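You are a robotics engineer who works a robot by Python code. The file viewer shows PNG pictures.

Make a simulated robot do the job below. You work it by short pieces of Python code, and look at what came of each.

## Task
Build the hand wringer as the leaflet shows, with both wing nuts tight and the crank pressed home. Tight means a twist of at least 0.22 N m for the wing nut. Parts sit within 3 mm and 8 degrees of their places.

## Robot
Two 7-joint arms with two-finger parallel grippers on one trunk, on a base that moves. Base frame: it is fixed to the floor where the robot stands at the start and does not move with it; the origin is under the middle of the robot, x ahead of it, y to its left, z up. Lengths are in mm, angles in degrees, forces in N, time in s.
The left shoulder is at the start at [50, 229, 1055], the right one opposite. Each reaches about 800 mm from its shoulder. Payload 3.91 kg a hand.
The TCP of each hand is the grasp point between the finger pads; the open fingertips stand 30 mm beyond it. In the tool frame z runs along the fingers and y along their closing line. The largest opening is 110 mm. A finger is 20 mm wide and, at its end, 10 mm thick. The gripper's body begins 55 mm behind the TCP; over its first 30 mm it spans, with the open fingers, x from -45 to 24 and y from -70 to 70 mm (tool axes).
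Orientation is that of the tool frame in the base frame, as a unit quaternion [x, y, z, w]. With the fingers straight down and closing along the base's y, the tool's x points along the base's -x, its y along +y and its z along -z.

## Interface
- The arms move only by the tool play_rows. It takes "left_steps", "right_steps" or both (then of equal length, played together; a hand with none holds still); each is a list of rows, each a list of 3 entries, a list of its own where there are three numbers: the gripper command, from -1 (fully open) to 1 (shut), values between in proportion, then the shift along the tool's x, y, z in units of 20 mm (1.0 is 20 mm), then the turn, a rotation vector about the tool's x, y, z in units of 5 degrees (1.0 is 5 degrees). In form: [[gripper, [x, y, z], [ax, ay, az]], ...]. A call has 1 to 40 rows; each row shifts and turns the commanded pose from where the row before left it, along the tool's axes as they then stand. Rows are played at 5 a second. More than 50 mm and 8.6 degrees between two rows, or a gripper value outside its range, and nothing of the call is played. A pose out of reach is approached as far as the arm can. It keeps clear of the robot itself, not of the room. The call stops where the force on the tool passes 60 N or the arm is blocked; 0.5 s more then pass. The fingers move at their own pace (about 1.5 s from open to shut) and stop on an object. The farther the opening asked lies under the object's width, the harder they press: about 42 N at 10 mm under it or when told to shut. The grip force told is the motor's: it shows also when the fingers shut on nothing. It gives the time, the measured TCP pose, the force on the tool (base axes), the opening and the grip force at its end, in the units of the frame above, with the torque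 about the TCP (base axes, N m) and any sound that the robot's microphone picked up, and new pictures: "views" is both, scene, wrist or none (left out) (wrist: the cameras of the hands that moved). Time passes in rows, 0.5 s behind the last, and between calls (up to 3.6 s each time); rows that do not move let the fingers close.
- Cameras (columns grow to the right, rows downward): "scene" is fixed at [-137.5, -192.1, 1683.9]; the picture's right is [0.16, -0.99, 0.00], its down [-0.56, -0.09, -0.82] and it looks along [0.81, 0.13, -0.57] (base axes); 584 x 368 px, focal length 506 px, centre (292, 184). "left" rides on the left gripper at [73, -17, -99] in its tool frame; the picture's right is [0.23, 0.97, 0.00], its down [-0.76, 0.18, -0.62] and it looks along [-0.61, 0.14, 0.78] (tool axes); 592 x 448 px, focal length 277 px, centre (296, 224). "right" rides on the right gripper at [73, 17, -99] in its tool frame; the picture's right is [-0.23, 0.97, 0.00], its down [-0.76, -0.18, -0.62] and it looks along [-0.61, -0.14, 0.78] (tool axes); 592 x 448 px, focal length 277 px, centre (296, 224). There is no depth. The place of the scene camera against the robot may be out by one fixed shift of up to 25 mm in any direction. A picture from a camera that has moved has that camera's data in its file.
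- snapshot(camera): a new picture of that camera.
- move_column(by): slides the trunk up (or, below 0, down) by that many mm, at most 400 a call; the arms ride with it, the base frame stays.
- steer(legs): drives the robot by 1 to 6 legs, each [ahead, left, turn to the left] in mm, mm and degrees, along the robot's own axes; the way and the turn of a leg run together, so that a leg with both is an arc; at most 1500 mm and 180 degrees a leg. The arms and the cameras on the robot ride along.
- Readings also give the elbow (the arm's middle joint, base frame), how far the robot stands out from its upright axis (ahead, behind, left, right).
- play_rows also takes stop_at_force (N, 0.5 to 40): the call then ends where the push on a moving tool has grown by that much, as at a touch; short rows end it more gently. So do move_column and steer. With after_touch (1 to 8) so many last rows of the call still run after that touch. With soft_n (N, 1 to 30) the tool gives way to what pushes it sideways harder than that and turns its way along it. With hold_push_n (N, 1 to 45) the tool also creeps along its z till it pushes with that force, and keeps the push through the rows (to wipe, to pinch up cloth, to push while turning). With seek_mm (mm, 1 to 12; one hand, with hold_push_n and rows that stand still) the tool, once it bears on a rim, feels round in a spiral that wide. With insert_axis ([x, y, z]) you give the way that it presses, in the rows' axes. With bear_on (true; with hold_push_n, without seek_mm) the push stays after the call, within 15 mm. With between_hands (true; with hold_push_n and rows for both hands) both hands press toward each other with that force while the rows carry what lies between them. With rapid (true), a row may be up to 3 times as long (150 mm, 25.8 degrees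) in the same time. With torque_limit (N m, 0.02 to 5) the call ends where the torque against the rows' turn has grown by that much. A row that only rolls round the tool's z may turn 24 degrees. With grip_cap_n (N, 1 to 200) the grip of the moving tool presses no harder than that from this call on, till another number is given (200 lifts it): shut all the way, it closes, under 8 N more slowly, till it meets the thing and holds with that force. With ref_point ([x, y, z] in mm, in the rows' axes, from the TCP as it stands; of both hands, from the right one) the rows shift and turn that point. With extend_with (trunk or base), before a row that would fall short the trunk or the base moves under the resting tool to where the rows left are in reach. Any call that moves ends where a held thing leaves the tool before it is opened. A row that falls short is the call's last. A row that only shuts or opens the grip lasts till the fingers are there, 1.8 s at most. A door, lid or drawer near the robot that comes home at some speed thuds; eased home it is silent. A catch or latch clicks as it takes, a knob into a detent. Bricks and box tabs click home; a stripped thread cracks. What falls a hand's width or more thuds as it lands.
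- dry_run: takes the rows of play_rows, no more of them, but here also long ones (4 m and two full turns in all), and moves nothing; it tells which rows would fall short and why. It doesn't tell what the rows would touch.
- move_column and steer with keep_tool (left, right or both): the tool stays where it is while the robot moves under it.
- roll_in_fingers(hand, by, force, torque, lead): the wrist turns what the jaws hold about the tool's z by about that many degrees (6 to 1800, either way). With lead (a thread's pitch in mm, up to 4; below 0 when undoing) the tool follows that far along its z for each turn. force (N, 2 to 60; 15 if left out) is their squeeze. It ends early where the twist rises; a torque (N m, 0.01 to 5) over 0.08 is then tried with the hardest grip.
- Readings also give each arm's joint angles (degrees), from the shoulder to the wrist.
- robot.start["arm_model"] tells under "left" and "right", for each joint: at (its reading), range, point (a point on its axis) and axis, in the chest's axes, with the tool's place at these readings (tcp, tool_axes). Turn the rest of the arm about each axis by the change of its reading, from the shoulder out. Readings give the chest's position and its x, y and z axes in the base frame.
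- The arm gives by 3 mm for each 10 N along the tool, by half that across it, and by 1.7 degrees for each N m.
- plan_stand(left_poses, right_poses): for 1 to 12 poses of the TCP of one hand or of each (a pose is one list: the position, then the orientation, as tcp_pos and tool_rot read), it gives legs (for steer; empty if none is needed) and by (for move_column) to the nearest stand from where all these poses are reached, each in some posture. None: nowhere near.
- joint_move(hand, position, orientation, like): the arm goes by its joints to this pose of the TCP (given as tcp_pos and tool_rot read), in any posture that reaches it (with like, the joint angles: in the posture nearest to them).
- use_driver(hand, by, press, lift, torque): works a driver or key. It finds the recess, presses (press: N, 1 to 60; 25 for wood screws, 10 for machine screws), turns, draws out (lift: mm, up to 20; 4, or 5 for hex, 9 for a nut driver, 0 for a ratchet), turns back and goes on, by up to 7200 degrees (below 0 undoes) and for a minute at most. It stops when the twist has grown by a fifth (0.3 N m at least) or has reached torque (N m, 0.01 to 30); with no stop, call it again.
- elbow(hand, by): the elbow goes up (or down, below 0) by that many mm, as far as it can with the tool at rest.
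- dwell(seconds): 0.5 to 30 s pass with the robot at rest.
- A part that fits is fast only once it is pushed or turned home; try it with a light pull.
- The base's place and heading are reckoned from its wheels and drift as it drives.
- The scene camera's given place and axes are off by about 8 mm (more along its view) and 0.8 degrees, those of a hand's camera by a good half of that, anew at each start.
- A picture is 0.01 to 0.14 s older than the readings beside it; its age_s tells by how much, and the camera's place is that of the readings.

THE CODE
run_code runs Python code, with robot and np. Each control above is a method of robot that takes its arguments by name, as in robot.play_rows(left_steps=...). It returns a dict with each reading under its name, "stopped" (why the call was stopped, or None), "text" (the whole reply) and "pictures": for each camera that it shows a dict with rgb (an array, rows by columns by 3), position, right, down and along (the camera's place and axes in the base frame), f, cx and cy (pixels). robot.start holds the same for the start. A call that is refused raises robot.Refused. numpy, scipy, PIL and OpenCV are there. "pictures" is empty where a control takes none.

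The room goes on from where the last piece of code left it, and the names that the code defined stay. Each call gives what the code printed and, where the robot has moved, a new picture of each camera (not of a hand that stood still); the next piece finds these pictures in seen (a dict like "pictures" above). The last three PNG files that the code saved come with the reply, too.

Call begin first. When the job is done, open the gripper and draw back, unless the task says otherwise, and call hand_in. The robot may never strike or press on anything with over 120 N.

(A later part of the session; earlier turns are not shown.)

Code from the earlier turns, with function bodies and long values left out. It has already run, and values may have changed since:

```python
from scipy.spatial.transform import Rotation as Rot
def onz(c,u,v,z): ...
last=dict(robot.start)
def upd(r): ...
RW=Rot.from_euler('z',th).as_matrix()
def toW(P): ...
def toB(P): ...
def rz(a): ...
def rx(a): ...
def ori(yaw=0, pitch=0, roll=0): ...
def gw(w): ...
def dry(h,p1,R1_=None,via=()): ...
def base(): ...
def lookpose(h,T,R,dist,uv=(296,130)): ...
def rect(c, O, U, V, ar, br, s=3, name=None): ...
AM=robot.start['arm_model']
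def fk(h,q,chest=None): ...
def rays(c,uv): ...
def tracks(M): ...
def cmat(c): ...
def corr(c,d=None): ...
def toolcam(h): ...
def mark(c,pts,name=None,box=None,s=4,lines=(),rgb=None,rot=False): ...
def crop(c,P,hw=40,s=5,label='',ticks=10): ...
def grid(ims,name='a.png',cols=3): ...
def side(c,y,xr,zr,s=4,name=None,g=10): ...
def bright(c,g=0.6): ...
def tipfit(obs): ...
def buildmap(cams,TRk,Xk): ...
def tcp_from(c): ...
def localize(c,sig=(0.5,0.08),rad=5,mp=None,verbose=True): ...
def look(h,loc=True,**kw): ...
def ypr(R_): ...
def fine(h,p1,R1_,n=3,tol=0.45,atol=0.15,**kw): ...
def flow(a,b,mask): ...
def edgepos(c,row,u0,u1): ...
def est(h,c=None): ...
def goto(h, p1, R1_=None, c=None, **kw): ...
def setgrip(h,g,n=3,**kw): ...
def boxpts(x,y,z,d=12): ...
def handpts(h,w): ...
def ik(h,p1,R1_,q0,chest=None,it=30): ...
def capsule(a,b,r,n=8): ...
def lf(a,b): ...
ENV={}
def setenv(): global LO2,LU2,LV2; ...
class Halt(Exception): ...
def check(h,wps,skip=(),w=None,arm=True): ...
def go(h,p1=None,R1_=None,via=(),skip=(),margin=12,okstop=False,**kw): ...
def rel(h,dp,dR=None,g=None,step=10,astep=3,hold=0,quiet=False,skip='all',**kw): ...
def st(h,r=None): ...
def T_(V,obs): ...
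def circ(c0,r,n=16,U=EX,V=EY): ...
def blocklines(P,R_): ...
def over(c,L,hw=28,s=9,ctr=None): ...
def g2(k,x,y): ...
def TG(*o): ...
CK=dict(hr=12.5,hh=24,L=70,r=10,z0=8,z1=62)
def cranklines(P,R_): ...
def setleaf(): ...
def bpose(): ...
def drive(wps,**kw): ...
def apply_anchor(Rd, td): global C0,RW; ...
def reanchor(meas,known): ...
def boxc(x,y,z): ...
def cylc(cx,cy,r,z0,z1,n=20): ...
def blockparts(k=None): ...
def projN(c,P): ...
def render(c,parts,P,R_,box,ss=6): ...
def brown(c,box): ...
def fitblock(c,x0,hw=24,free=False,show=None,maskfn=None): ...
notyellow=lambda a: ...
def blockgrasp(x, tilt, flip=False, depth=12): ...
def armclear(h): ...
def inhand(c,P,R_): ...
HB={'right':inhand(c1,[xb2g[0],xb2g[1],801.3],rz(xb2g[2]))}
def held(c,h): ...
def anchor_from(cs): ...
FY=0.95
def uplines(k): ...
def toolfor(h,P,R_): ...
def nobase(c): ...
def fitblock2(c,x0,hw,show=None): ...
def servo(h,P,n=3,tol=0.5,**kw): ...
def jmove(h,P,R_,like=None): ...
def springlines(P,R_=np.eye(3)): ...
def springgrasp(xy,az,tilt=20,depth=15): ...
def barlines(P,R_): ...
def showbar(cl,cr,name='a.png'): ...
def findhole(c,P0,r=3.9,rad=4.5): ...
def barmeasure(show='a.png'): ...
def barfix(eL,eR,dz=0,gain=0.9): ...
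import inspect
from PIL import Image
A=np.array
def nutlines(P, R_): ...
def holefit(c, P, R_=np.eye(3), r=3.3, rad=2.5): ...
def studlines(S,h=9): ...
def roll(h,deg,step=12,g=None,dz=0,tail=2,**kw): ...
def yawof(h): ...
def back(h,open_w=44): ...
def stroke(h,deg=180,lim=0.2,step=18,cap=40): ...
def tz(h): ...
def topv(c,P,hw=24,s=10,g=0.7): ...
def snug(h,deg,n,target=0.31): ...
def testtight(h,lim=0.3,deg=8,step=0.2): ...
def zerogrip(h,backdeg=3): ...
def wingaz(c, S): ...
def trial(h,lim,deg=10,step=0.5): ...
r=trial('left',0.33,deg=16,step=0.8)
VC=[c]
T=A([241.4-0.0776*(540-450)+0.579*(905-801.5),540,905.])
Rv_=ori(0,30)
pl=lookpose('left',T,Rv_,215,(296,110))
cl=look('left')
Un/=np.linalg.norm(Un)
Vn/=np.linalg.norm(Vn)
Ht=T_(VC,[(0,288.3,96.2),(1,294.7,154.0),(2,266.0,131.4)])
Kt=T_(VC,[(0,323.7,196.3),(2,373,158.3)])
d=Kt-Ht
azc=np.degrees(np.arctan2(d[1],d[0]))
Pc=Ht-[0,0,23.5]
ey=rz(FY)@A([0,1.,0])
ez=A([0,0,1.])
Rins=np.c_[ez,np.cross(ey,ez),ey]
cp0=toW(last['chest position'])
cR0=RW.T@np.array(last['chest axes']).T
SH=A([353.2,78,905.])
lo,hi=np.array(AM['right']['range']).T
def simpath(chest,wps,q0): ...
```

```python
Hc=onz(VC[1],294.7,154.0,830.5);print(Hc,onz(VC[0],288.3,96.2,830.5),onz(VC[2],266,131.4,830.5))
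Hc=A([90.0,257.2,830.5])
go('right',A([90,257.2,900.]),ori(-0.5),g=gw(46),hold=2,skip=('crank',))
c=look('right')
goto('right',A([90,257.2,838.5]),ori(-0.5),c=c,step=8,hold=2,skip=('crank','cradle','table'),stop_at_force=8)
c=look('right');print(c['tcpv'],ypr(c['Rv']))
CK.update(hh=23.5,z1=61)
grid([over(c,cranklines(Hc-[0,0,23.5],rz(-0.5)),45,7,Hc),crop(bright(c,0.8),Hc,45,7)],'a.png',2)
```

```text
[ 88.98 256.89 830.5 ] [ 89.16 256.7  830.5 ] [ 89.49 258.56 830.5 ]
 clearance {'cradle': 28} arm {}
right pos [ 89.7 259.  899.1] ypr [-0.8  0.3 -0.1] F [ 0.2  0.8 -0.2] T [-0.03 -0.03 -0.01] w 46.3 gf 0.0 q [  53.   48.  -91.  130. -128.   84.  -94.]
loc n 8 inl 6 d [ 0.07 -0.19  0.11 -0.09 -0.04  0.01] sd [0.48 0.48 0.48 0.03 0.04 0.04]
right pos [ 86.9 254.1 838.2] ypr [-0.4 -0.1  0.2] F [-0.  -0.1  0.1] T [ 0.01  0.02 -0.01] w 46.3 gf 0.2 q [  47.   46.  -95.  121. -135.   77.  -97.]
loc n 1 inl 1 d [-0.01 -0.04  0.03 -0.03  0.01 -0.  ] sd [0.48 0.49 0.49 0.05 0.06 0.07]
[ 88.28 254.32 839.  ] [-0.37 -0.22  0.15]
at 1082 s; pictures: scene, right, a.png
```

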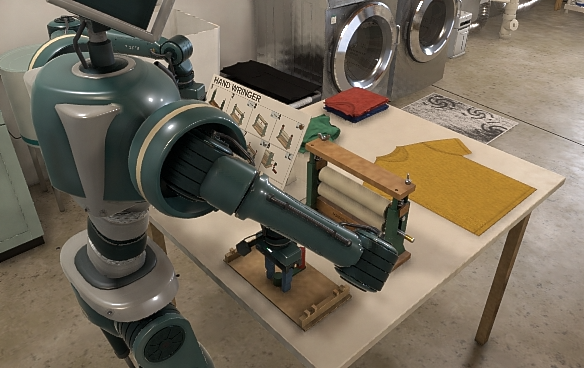

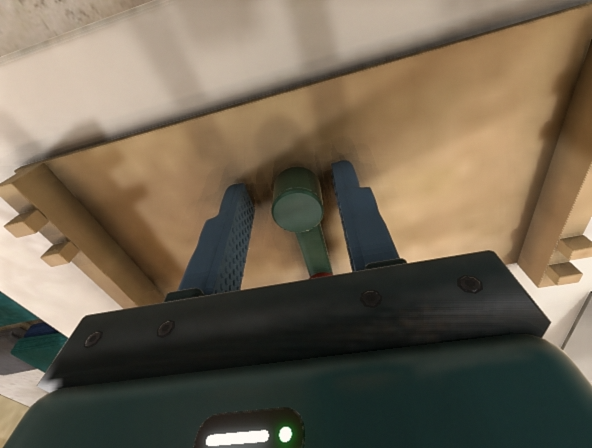

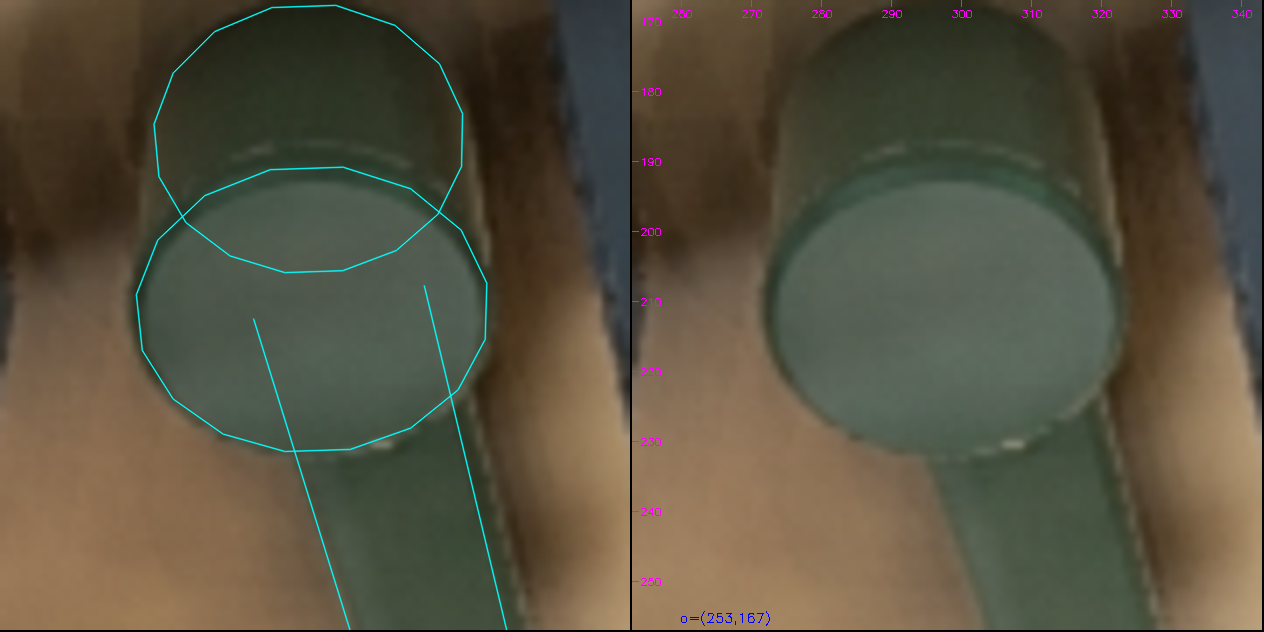

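```python
rel('right',[1.4,2.4,-0.8],hold=2,stop_at_force=8)
c=look('right',loc=False);print(c['tcpv'])
setgrip('right',gw(32),2,quiet=True)
setgrip('right',1,6,grip_cap_n=10)
setgrip('right',1,3,grip_cap_n=200)
c0=look('right',loc=False);zg=est('right',c0)[0][2];print('tcp z',zg)
rel('right',[0,0,70],step=10,hold=2)
c=look('right')
tc=toolcam('right');tc['rgb']=c['rgb']
Rck=np.diag([-1,1,-1.])
grid([crop(bright(c0,0.8),(291,210),50,6),over(bright(tc,0.8),cranklines([0,0,zg-807],Rck),50,6,A([0,0,8.]))],'a.png',2)
```

```text
right pos [ 91.5 256.8 838.3] ypr [-0.5 -0.2  0.2] F [0.  0.1 0.8] T [-0.01  0.    0.01] w 46.3 gf 0.1 q [  47.   46.  -95.  120. -134.   77.  -97.]
[ 89.75 258.6  838.68]
right pos [ 91.4 256.9 838.3] ypr [-0.5 -0.   0.1] F [-0.3  0.4  0.1] T [-0.03  0.   -0.05] w 25.4 gf 9.6 q [  47.   46.  -95.  120. -134.   77.  -97.]
right pos [ 91.5 256.8 838.3] ypr [-0.5 -0.   0.1] F [0.6 0.6 0. ] T [ 0.    0.01 -0.06] w 25.0 gf 39.5 q [  47.   46.  -95.  120. -134.   77.  -97.]
tcp z 838.121466934554
right pos [ 89.  259.2 908.1] ypr [-0.5 -0.2  0.2] F [ 0.7 -0.2 -1.4] T [0.02 0.04 0.02] w 25.0 gf 39.9 q [  54.   48.  -92.  130. -126.   84.  -94.]
loc n 14 inl 9 d [ 0.18 -0.18 -0.09 -0.02 -0.07  0.03] sd [0.43 0.45 0.46 0.03 0.04 0.04]
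at 1088 s; pictures: scene, right, a.png
```

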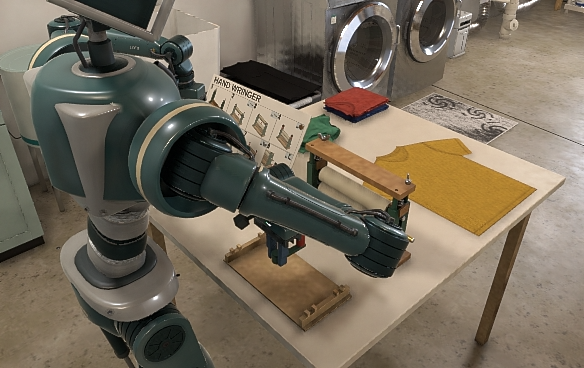

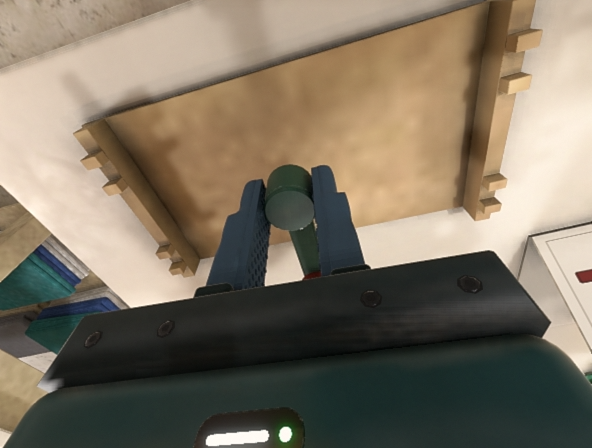

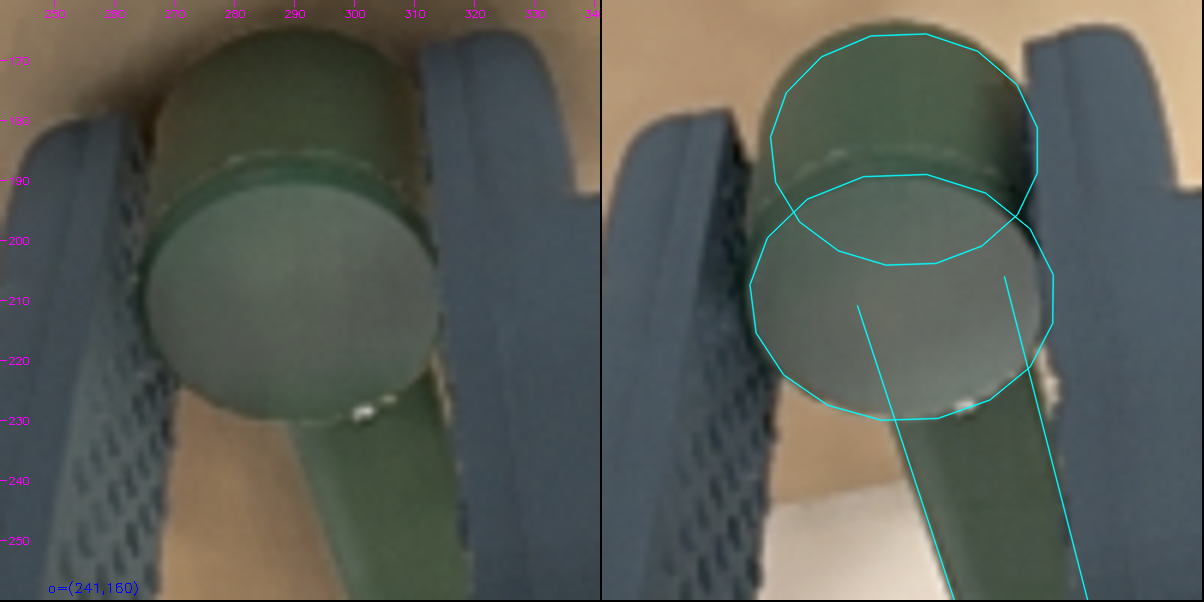

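```python
HB['right']=(A([0.3,-0.3,zg-807]),Rck.copy())
ENV.pop('crank',None)
go('right',A([200,130,1070.]),ori(-90),via=[(A([110,230,1000.]),ori(-20))])
go('left',A([130,640,1140.]),ori(30))
bx,by,bh=bpose()
drive([(bx+4,172,None)])
r=upd(robot.move_column(by=-95));print(r['stopped']);base()
st('right');st('left')
```

```text
clearance {'cradle': 51} arm {}
right pos [ 201.1  130.  1070.1] ypr [-89.9   0.2   0.3] F [ 0.1 -0.  -1.5] T [0.04 0.01 0.03] w 25.0 gf 40.0 q [ 68.  66. -66. 120. -96.  98. -36.]
left pos [ 128.5  639.8 1142.1] ypr [29.6  0.1  0.4] F [ 0.3 -0.   0.1] T [-0.02 -0.01 -0.04] w 59.8 gf 0.0 q [ 94.  64. -81. 134. -80.  98. -81.]
drive [-190.   279.7    1.1] stopped in leg 1: the robot was blocked (the scanner: something stands in the base's way); the commanded pose is now the measured one [441.0, 295.0, 559.0, 572.0] 1098.3
Traceback (most recent call last):
  File "code184", line 6, in <module>
    drive([(bx+4,172,None)])
    ~~~~~^^^^^^^^^^^^^^^^^^^
  File "code62", line 11, in drive
    if r['stopped']: raise Halt(r['text'])
                     ^^^^^^^^^^^^^^^^^^^^^
Halt: clock: 1098.3
left_tcp_pos: [921.4, 159.5, 1141.2]
left_tool_rot: [0.075, 0.997, 0.002, 0.001]
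left_force: [-0.5, -0.3, 1.1]
left_ft_torque: [0.01, -0.02, 0.03]
left_width: 59.8
left_finger_force: 0.1
left_joint angles: [93.6, 64.3, -80.8, 133.6, -80.2, 98.2, -81.5]
left_elbow: [989.0, 450.3, 1286.5]
right_tcp_pos: [667.3, -286.2, 1069.2]
right_tool_rot: [0.901, 0.435, -0.003, 0.0]
right_force: [0.0, 0.4, -0.4]
right_ft_torque: [0.05, -0.04, -0.02]
right_width: 25.0
right_finger_force: 39.9
right_joint angles: [67.3, 65.6, -66.3, 120.3, -96.6, 97.3, -36.2]
right_elbow: [374.1, -343.5, 1228.2]
trunk travel left (down, up): [-494.0, 9.0]
robot x, y, heading: [523.3, 172.5, -36.9]
stands out: [441.0, 295.0, 559.0, 572.0]
chest position: [528.2, 169.8, 1274.6]
chest axes: [[0.7992, -0.6011, -0.0001], [0.6011, 0.7992, 0.0001], [0.0, -0.0001, 1.0]]
stops so far: 3, the hardest at 63 N
stopped in leg 1: the robot was blocked (the scanner: something stands in the base's way); the commanded pose is now the measured one
at 1098 s; pictures: scene, right, left
```

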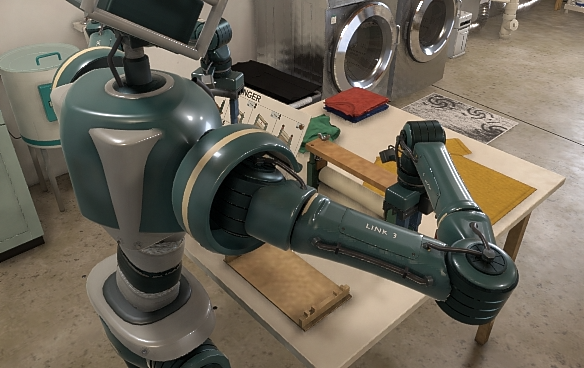

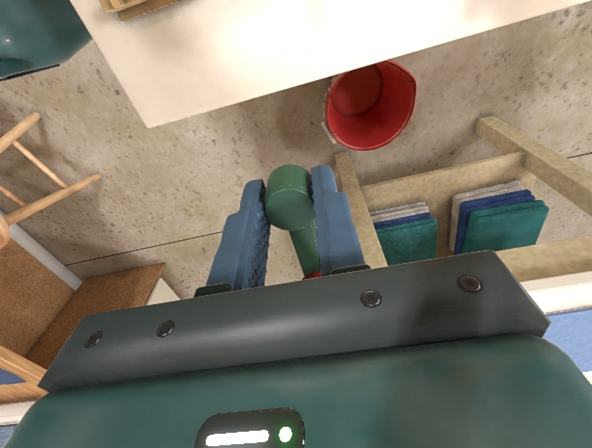

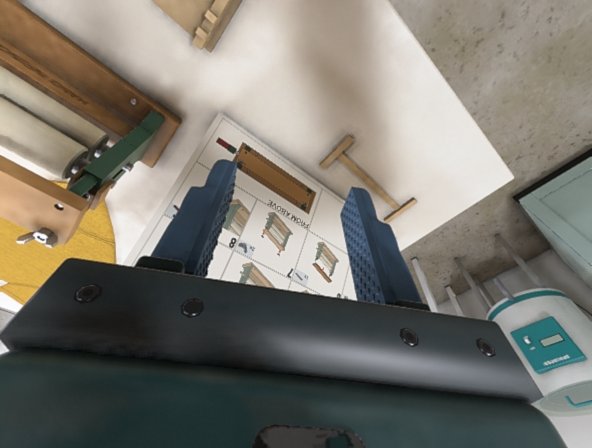

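```python
cs=[look('left',sig=(8,0.8),rad=14),look('right',sig=(8,0.8),rad=14)]
go('left',A([90,370,1120.]),ori(170,-12),via=[(A([110,450,1140.]),ori(100))],hold=2)
cs.append(look('left',sig=(8,0.8),rad=14))
anchor_from([c for c in cs if c.get('inl',0)>15]);base()
```

```text
loc n 31 inl 24 d [-0.33 -1.17 -0.11 -0.06  0.11  0.07] sd [0.69 1.59 0.76 0.16 0.1  0.15]
loc n 232 inl 199 d [-0.05  0.76  1.31 -0.02  0.01  0.19] sd [0.69 0.9  0.42 0.04 0.02 0.01]
left pos [  90.5  369.5 1120.1] ypr [170.3 -11.9  -0.3] F [-0.2  0.6 -0.3] T [ 0.    0.   -0.05] w 59.8 gf 0.1 q [ 99.  33. -88. 142. -92.  90.  99.]
loc n 146 inl 88 d [-1.24  0.34 -0.54  0.02 -0.05  0.1 ] sd [0.59 1.31 1.17 0.06 0.04 0.02]
anchor turn 0.14 t [ 0.18 -0.17  0.63] spread [[0.6, -1.2, -0.7], [-0.0, 0.4, 0.7], [-0.5, 0.1, -1.2]]
base [-190.54  279.11    0.  ] 2.3000000000000043 chest [-184.85  279.63 1269.2 ] [441.0, 295.0, 437.0, 572.0] [-494.0, 9.0]
at 1104 s; pictures: scene, left
```

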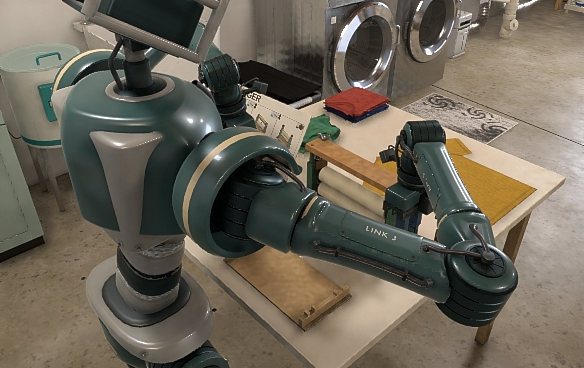

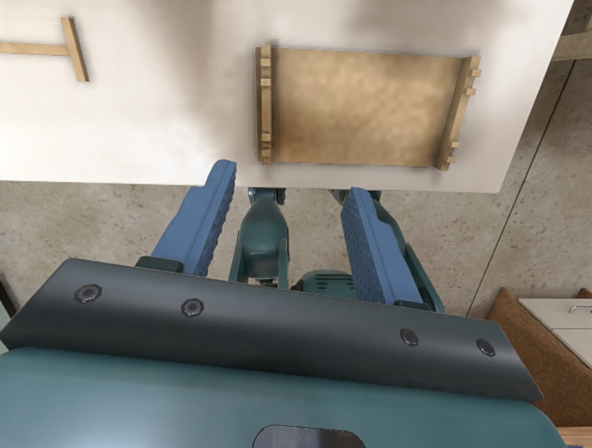

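```python
go('left',A([110,520,1060.]),ori(215,15),hold=2)
c=look('left')
Image.fromarray(c['rgb']).resize((1184,896),Image.LANCZOS).save('a.png')
```

```text
left pos [ 110.1  519.6 1060.2] ypr [-145.3   15.1    0.2] F [ 0.1 -0.1  0.8] T [-0.01  0.02  0.03] w 59.8 gf 0.0 q [ 86.  70. -92. 130. -79.  86.  93.]
loc n 26 inl 23 d [-0.01 -0.07 -0.04 -0.02 -0.03 -0.03] sd [0.48 0.49 0.49 0.03 0.02 0.03]
at 1106 s; pictures: scene, left, a.png
```

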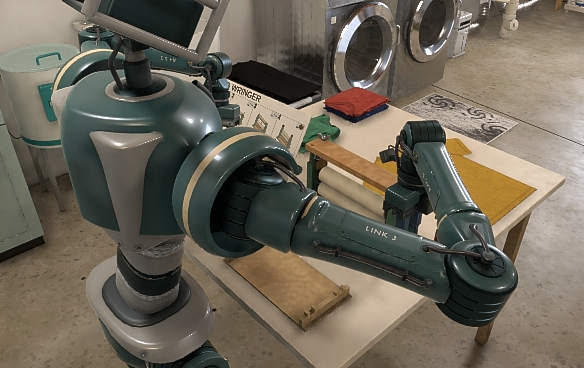

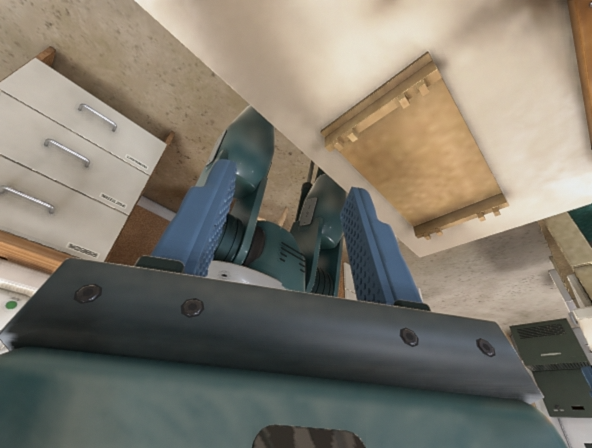

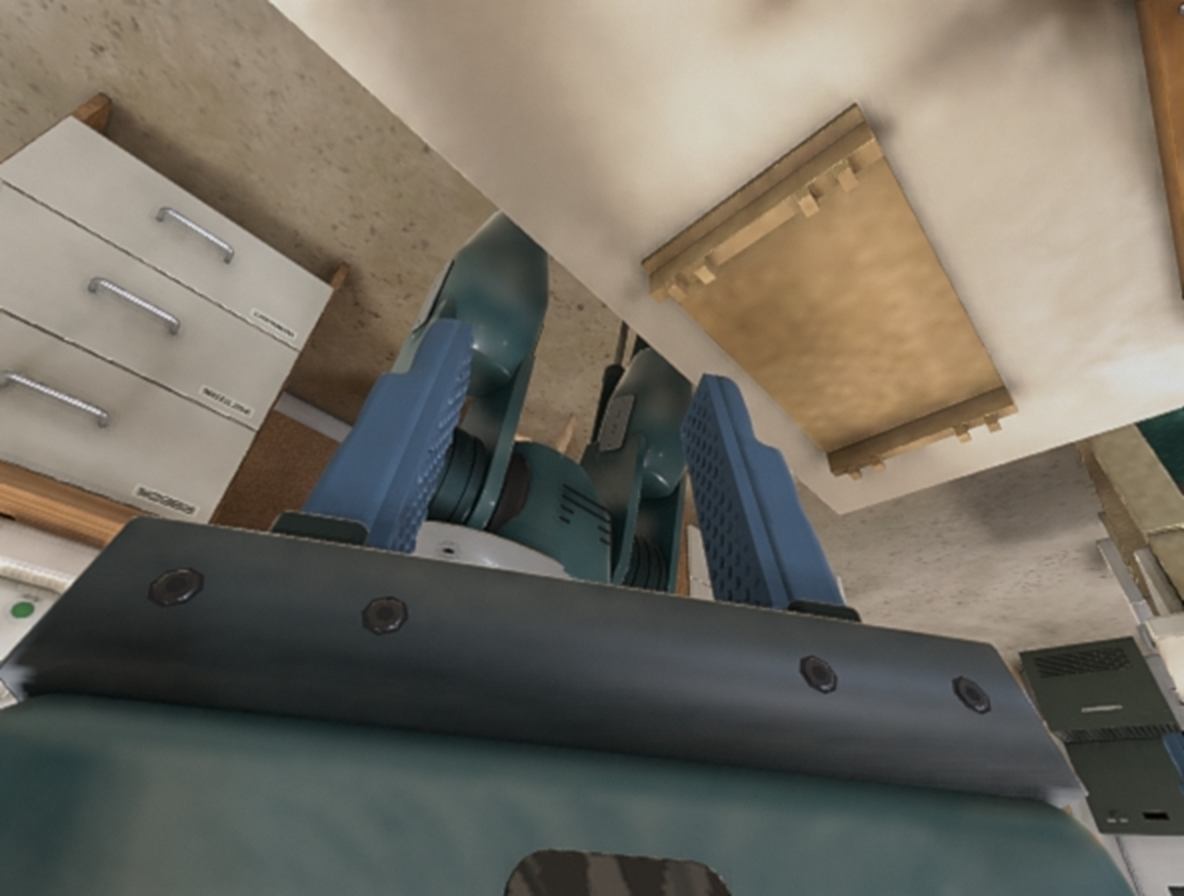

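```python
cp0=toW(last['chest position']);cR0=RW.T@np.array(last['chest axes']).T
for cz in (1250,1230,1210,1190,1170,1140):
    ch=(A([cp0[0],cp0[1],cz]),cR0)
    wps=[(A([300,-10,980.]),rx(40)@ori(-90)),(SH-ey*60+[0,0,20],Rins),(SH-ey*55,Rins)]
    print(cz,simpath(ch,wps,last['right_joint angles']),simpath(ch,wps+[(SH-ey*10,Rins)],last['right_joint angles'])[2])
q_=lambda P,R_:[float(v) for v in toB(P)]+[float(v) for v in Rot.from_matrix(RW@R_).as_quat()]
print(robot.plan_stand(right_poses=[q_(SH-ey*55,Rins),q_(SH-ey*8,Rins)])['text'])
```

```text
1250 (np.float64(23.082049462829122), np.float64(11.591498745207844), array([  48.,   28.,  -48.,   19.,  -37.,  102., -119.]), array([ 114.,  -48., 1087.])) [  49.   24.  -48.   17.  -38.  100. -120.]
1230 (np.float64(13.7661744852205), np.float64(7.894046007198128), array([  50.,   28.,  -49.,   17.,  -36.,  104., -118.]), array([ 121.,  -46., 1075.])) [  51.   24.  -50.   16.  -37.  101. -119.]
1210 (np.float64(3.238192906215863), np.float64(5.358245886049097), array([  55.,   25.,  -52.,    7.,  -36.,  108., -120.]), array([ 116.,  -59., 1056.])) [  48.   29.  -50.   30.  -34.   95. -113.]
1190 (np.float64(0.26165348428441376), np.float64(12.959568442125033), array([  51.,   31.,  -50.,   24.,  -34.,  102., -113.]), array([  94.,  -92., 1030.])) [  47.   33.  -49.   38.  -33.   92. -110.]
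1170 (np.float64(0.22276886289029005), np.float64(16.6372894480254), array([  50.,   35.,  -49.,   33.,  -33.,   98., -109.]), array([  81., -111., 1011.])) [  46.   36.  -49.   44.  -32.   89. -106.]
1140 (np.float64(0.2792948711506389), np.float64(20.22595312382937), array([  49.,   39.,  -48.,   42.,  -31.,   95., -104.]), array([  70., -130.,  987.])) [  46.   39.  -48.   51.  -32.   87. -102.]
legs: [[-75.0, -75.0, 0.0], [0.0, 0.0, 30.0]]
by: -300.0
at 1106 s; pictures: scene
```

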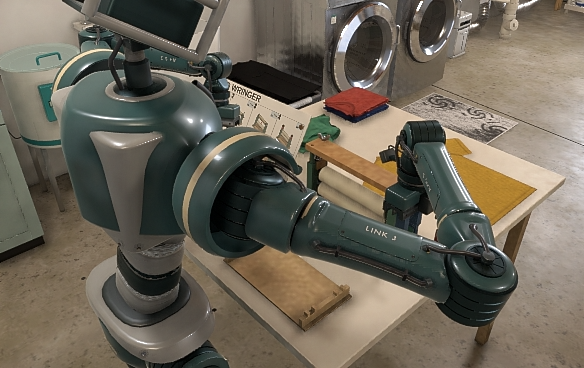

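```python
go('left',A([120,520,1120.]),ori(200,5))
for d_ in (-60,-55):
    r=upd(robot.move_column(by=d_));print(r['stopped']);base()
    if r['stopped']: break
st('right');st('left')
_=dry('right',SH-ey*10,Rins,via=[(A([290,-20,975.]),rx(40)@ori(-90)),(SH-ey*60+[0,0,20],Rins),(SH-ey*55,Rins)])
r=robot.snapshot(camera='scene');Image.fromarray(r['pictures']['scene']['rgb']).resize((1168,736),Image.LANCZOS).save('scene.png')
```

```text
left pos [ 121.7  519.3 1118.9] ypr [-160.3    5.2    0. ] F [0.6 0.4 0.4] T [ 0.   -0.04 -0.02] w 59.8 gf 0.1 q [ 94.  66. -86. 133. -79.  95.  85.]
None
base [-190.62  279.04    0.  ] 2.3000000000000043 chest [-185.6   279.94 1213.7 ] [441.0, 295.0, 564.0, 572.0] [-434.0, 69.0]
None
base [-190.62  279.04    0.  ] 2.3000000000000043 chest [-184.7   279.76 1161.5 ] [441.0, 295.0, 565.0, 572.0] [-379.0, 124.0]
right pos [203.9   7.6 954.8] ypr [-90.3   0.3  -0.1] F [-0.7 -1.3 -1. ] T [0.06 0.04 0.02] w 25.0 gf 39.7 q [ 66.  66. -66. 120. -97.  97. -36.]
left pos [ 122.8  520.6 1003.2] ypr [-160.2    5.2    0. ] F [0.5 0.3 0.1] T [0.02 0.02 0.01] w 59.8 gf 0.0 q [ 92.  66. -86. 133. -80.  94.  86.]
11 every row is in reach
at 1110 s; pictures: scene, right, left, scene.png
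```

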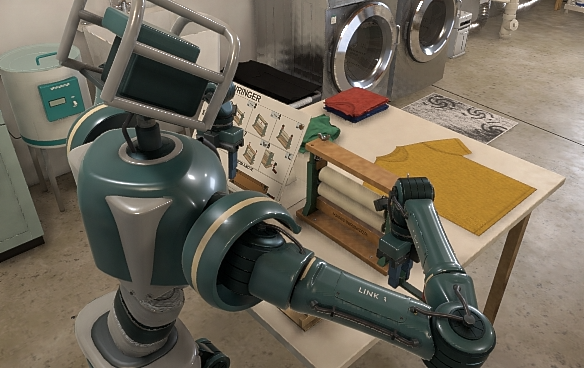

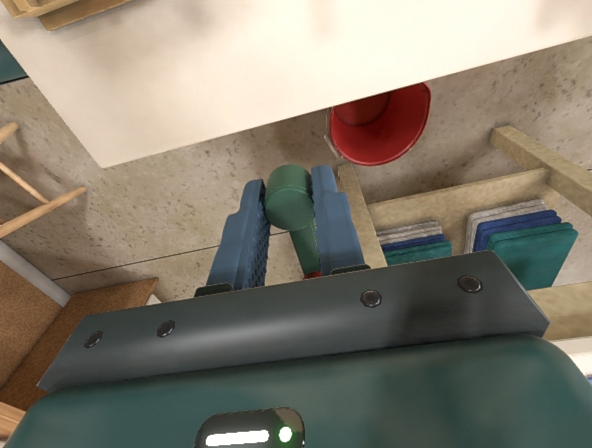

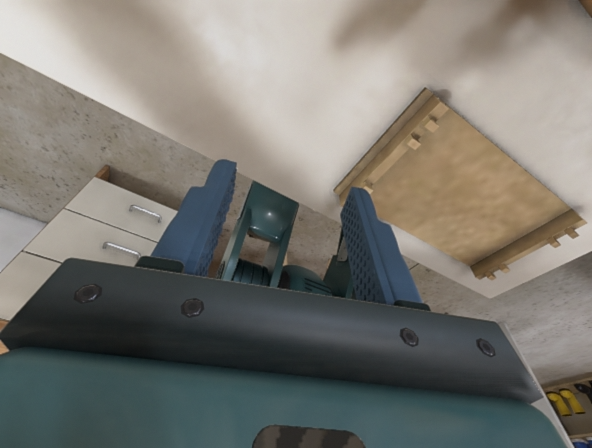

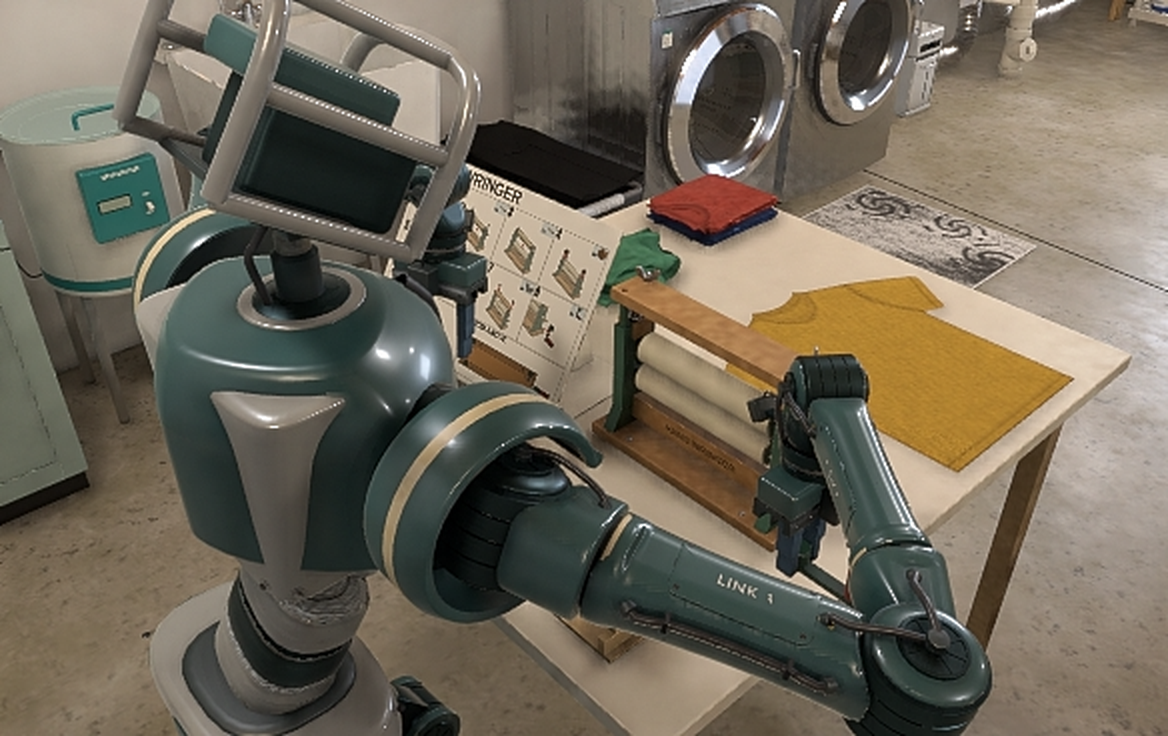

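```python
ENV['shaft']=boxpts((347,359),(76,120),(899,911),4)
go('right',A([240,-10,950.]),Rins,via=[(A([230,-5,965.]),rx(45)@ori(-90))],astep=5,hold=2)
cr=look('right')
Pf,Rf_=held(cr,'right');print(Pf)
Rv_=ori(278,30);pl=lookpose('left',Pf,Rv_,235,(296,140));print(pl)
print(check('left',[(A([150,350,1040.]),ori(240,10)),(pl,Rv_)]))
_=dry('left',pl,Rv_,via=[(A([150,350,1040.]),ori(240,10))])
```

```text
right pos [240.3 -10.9 949.5] ypr [ 154.6  -89.9 -116.4] F [-0.   0.5 -1. ] T [ 0.01 -0.    0.04] w 25.0 gf 39.9 q [  36.   67.  -55.   78.  -13.   83. -110.]
loc n 15 inl 5 d [-0.01  0.03  0.05  0.01 -0.01  0.02] sd [0.46 0.47 0.45 0.06 0.07 0.05]
[239.64  18.5  950.22]
[ 227.17   87.37 1047.51]
({'upR': 60, 'topbar': 49}, {})
9 every row is in reach
at 1115 s; pictures: scene, right
```

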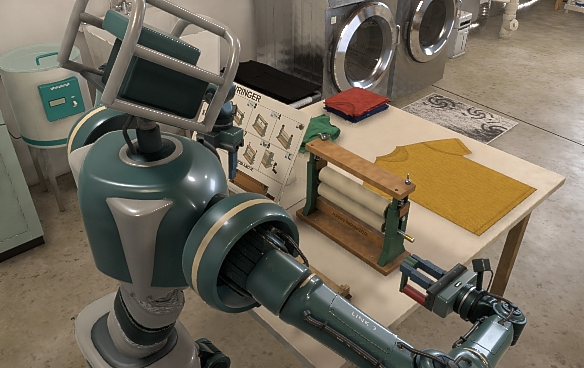

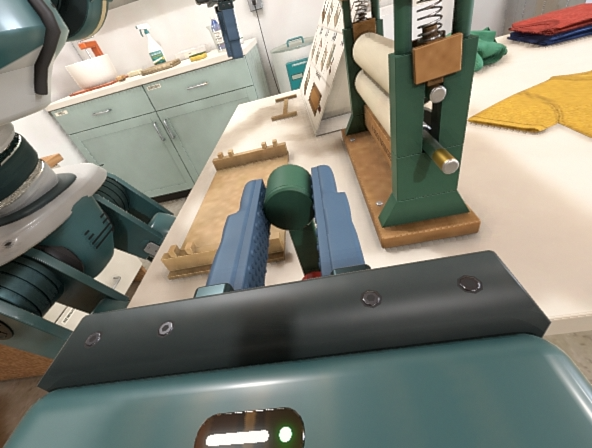

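```python
pl=A([205,110,1030.]);Rv_=ori(282,32)
go('left',pl,Rv_,via=[(A([150,350,1040.]),ori(240,10))],g=gw(90),hold=2)
cl=look('left');cr=look('right')
Pf,Rf_=held(cr,'right')
grid([crop(bright(cl,0.7),Pf-[0,0,20],60,7),over(bright(cl,0.8),cranklines(Pf,Rf_),60,7,Pf-[0,0,20])],'a.png',2)
```

```text
clearance {'upR': 60, 'topbar': 51} arm {}
left pos [ 208.7  108.6 1030.4] ypr [-77.8  31.9  -0.1] F [-0.3  0.3 -0.4] T [ 0.02 -0.02  0.01] w 89.9 gf 0.1 q [ 129.   -8. -123.   94.  -41.   26.  174.]
loc n 185 inl 127 d [ 0.13 -0.41  0.04 -0.05 -0.09  0.03] sd [0.45 0.41 0.43 0.02 0.02 0.02]
loc n 14 inl 3 d [-0.02  0.07  0.04  0.02 -0.01  0.01] sd [0.46 0.47 0.45 0.06 0.07 0.05]
at 1119 s; pictures: scene, right, left, a.png
```

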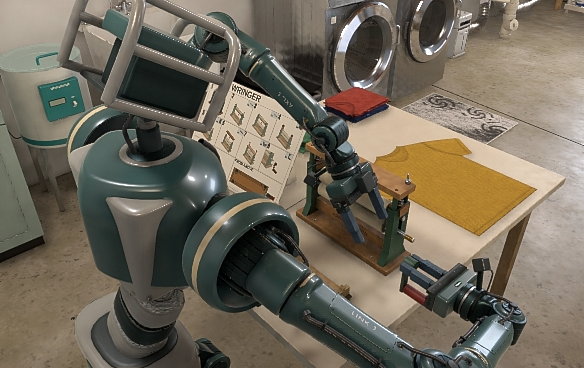

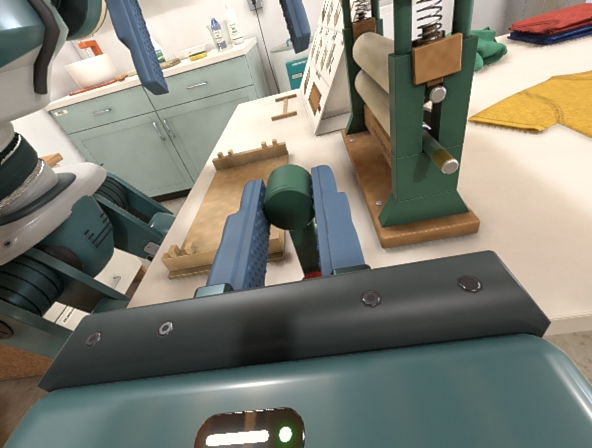

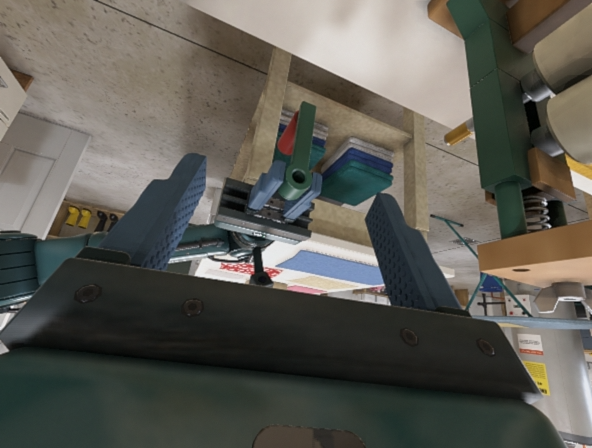

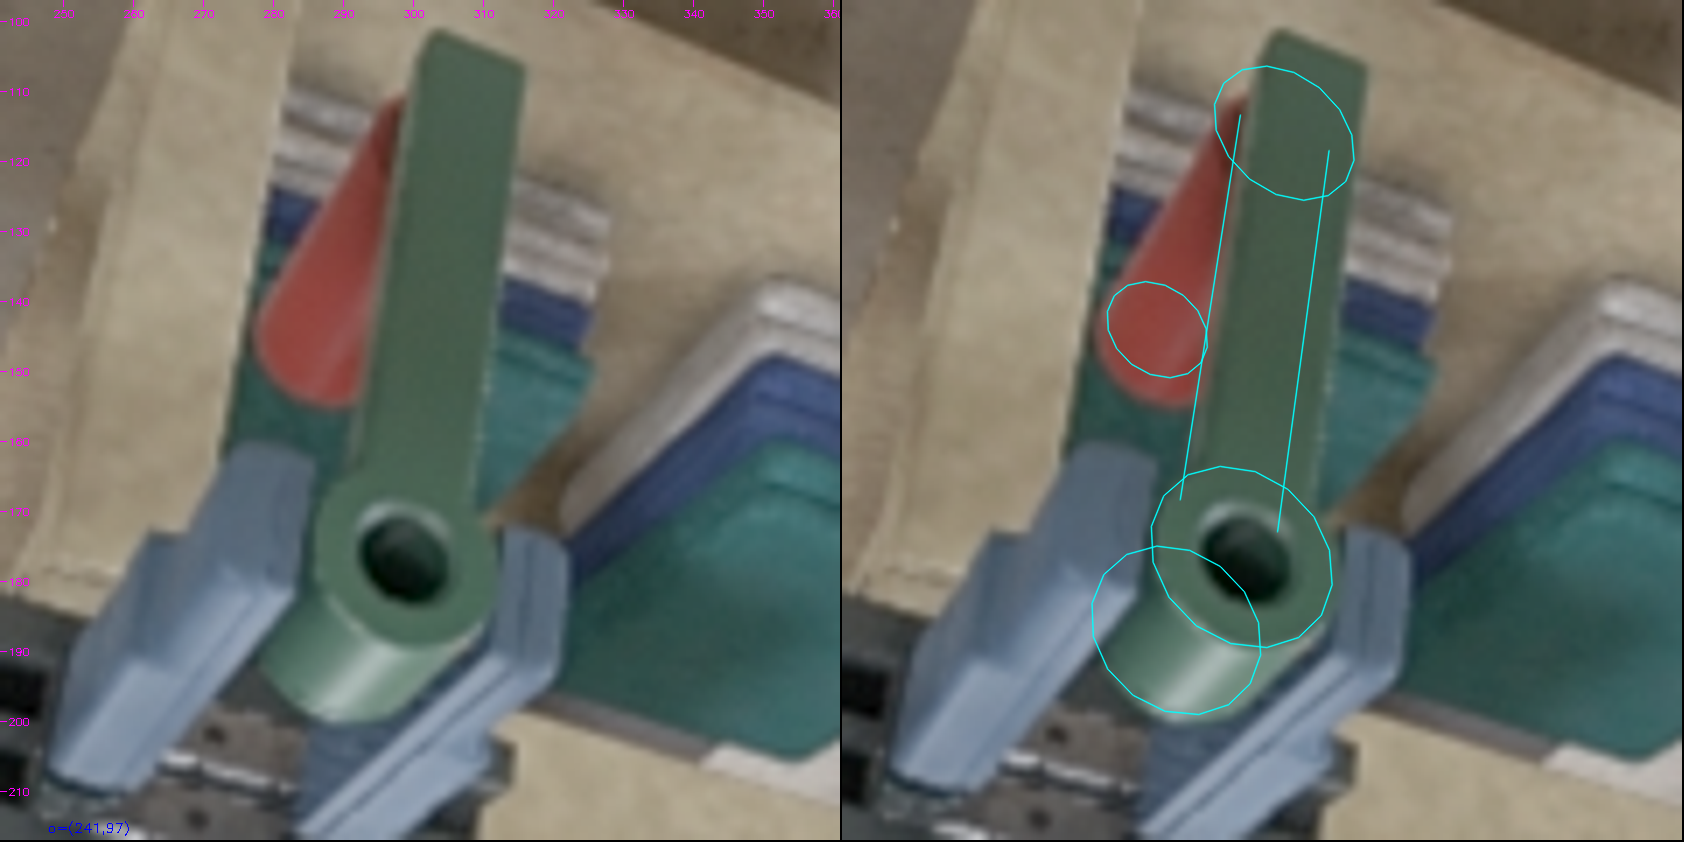

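```python
go('left',A([170,230,1060.]),ori(200,5),via=[(A([185,160,1050.]),ori(255,20))])
go('right',SH-ey*52,Rins,via=[(A([320,0,925.]),Rins)],step=20,hold=2,skip=('shaft',))
Rv_=ori(-20,22);pl=lookpose('left',SH+[0,0,0],Rv_,250,(296,150));print(pl)
wp=[(A([170,230,1060.]),ori(110,0)),(A([180,200,1050.]),ori(20,10))]
print(check('left',wp+[(pl,Rv_)]));_=dry('left',pl,Rv_,via=wp)
```

```text
clearance {'topbar': 54} arm {}
left pos [ 167.2  230.  1058.3] ypr [-159.8    5.     0.1] F [ 0.1 -1.1  0.5] T [0.01 0.01 0.  ] w 89.9 gf 0.1 q [ 125.    4. -110.   98.  -51.   71.   99.]
 clearance {'table': 56} arm {}
right pos [355.3  27.9 907.4] ypr [-25.4 -89.9  63.5] F [ 0.3  0.1 -1.4] T [-0.02  0.01 -0.02] w 25.0 gf 39.4 q [  52.   38.  -58.   37.  -25.   95. -109.]
[ 283.85   97.09 1016.17]
({'upR': 6, 'rollers': 22, 'topbar': 4, 'nuts': 43}, {})
20 every row is in reach
at 1125 s; pictures: scene, right, left
```

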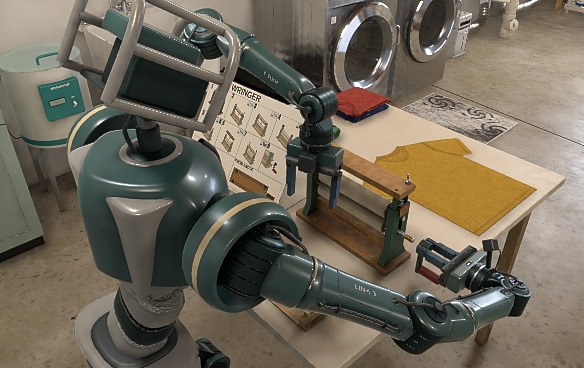

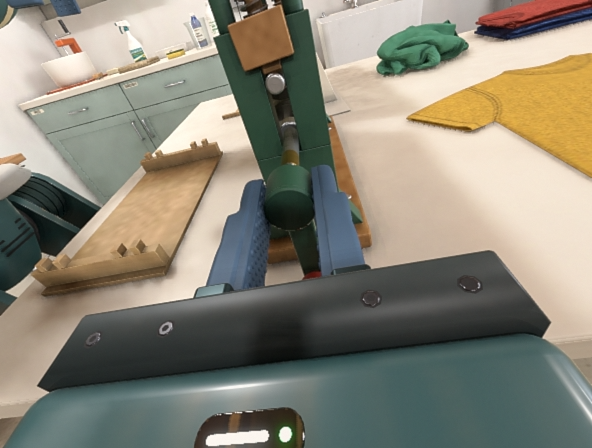

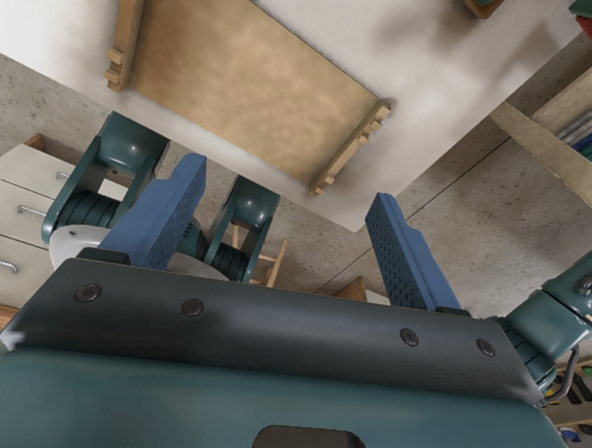

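```python
Rv_=ori(-15,30);pl=A([232,92,955.])
wp=[(A([170,230,1060.]),ori(110,0)),(A([180,200,1040.]),ori(20,10))]
print(check('left',wp+[(pl,Rv_)]));r=dry('left',pl,Rv_,via=wp)
if 'every row' in r['text']:
    go('left',pl,Rv_,via=wp,hold=2)
    cl=look('left');cr=look('right')
    Pf,Rf_=held(cr,'right');print(Pf)
    def shaftlines(S): return [[S+A([6*np.cos(a),0,6*np.sin(a)])+ey*d for a in np.linspace(0,2*np.pi,17)] for d in (0,20)]
    grid([crop(bright(cl,0.7),SH-ey*10,50,8),over(bright(cl,0.8),cranklines(Pf,Rf_)+shaftlines(SH),50,8,SH-ey*10),crop(bright(cr,0.8),SH,50,8),over(bright(cr,0.8),cranklines(Pf,Rf_)+shaftlines(SH),50,8,SH)],'a.png',2)
```

```text
({'upR': 54, 'rollers': 60, 'topbar': 58}, {})
20 every row is in reach
 clearance {'upR': 54, 'rollers': 60, 'topbar': 58} arm {}
left pos [232.8  93.8 956.6] ypr [-15.2  30.   -0.3] F [-0.3 -1.  -0.4] T [-0.01 -0.01 -0.01] w 89.9 gf 0.0 q [ 102.  -17. -108.   83. -107.   68.  -89.]
loc n 43 inl 32 d [-0.    0.25 -0.26  0.14  0.01  0.06] sd [0.46 0.41 0.45 0.03 0.04 0.04]
loc n 21 inl 6 d [-0.13  0.01 -0.21 -0.04  0.02  0.02] sd [0.42 0.47 0.43 0.06 0.07 0.06]
[353.99  56.89 906.95]
at 1132 s; pictures: scene, right, left, a.png
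```

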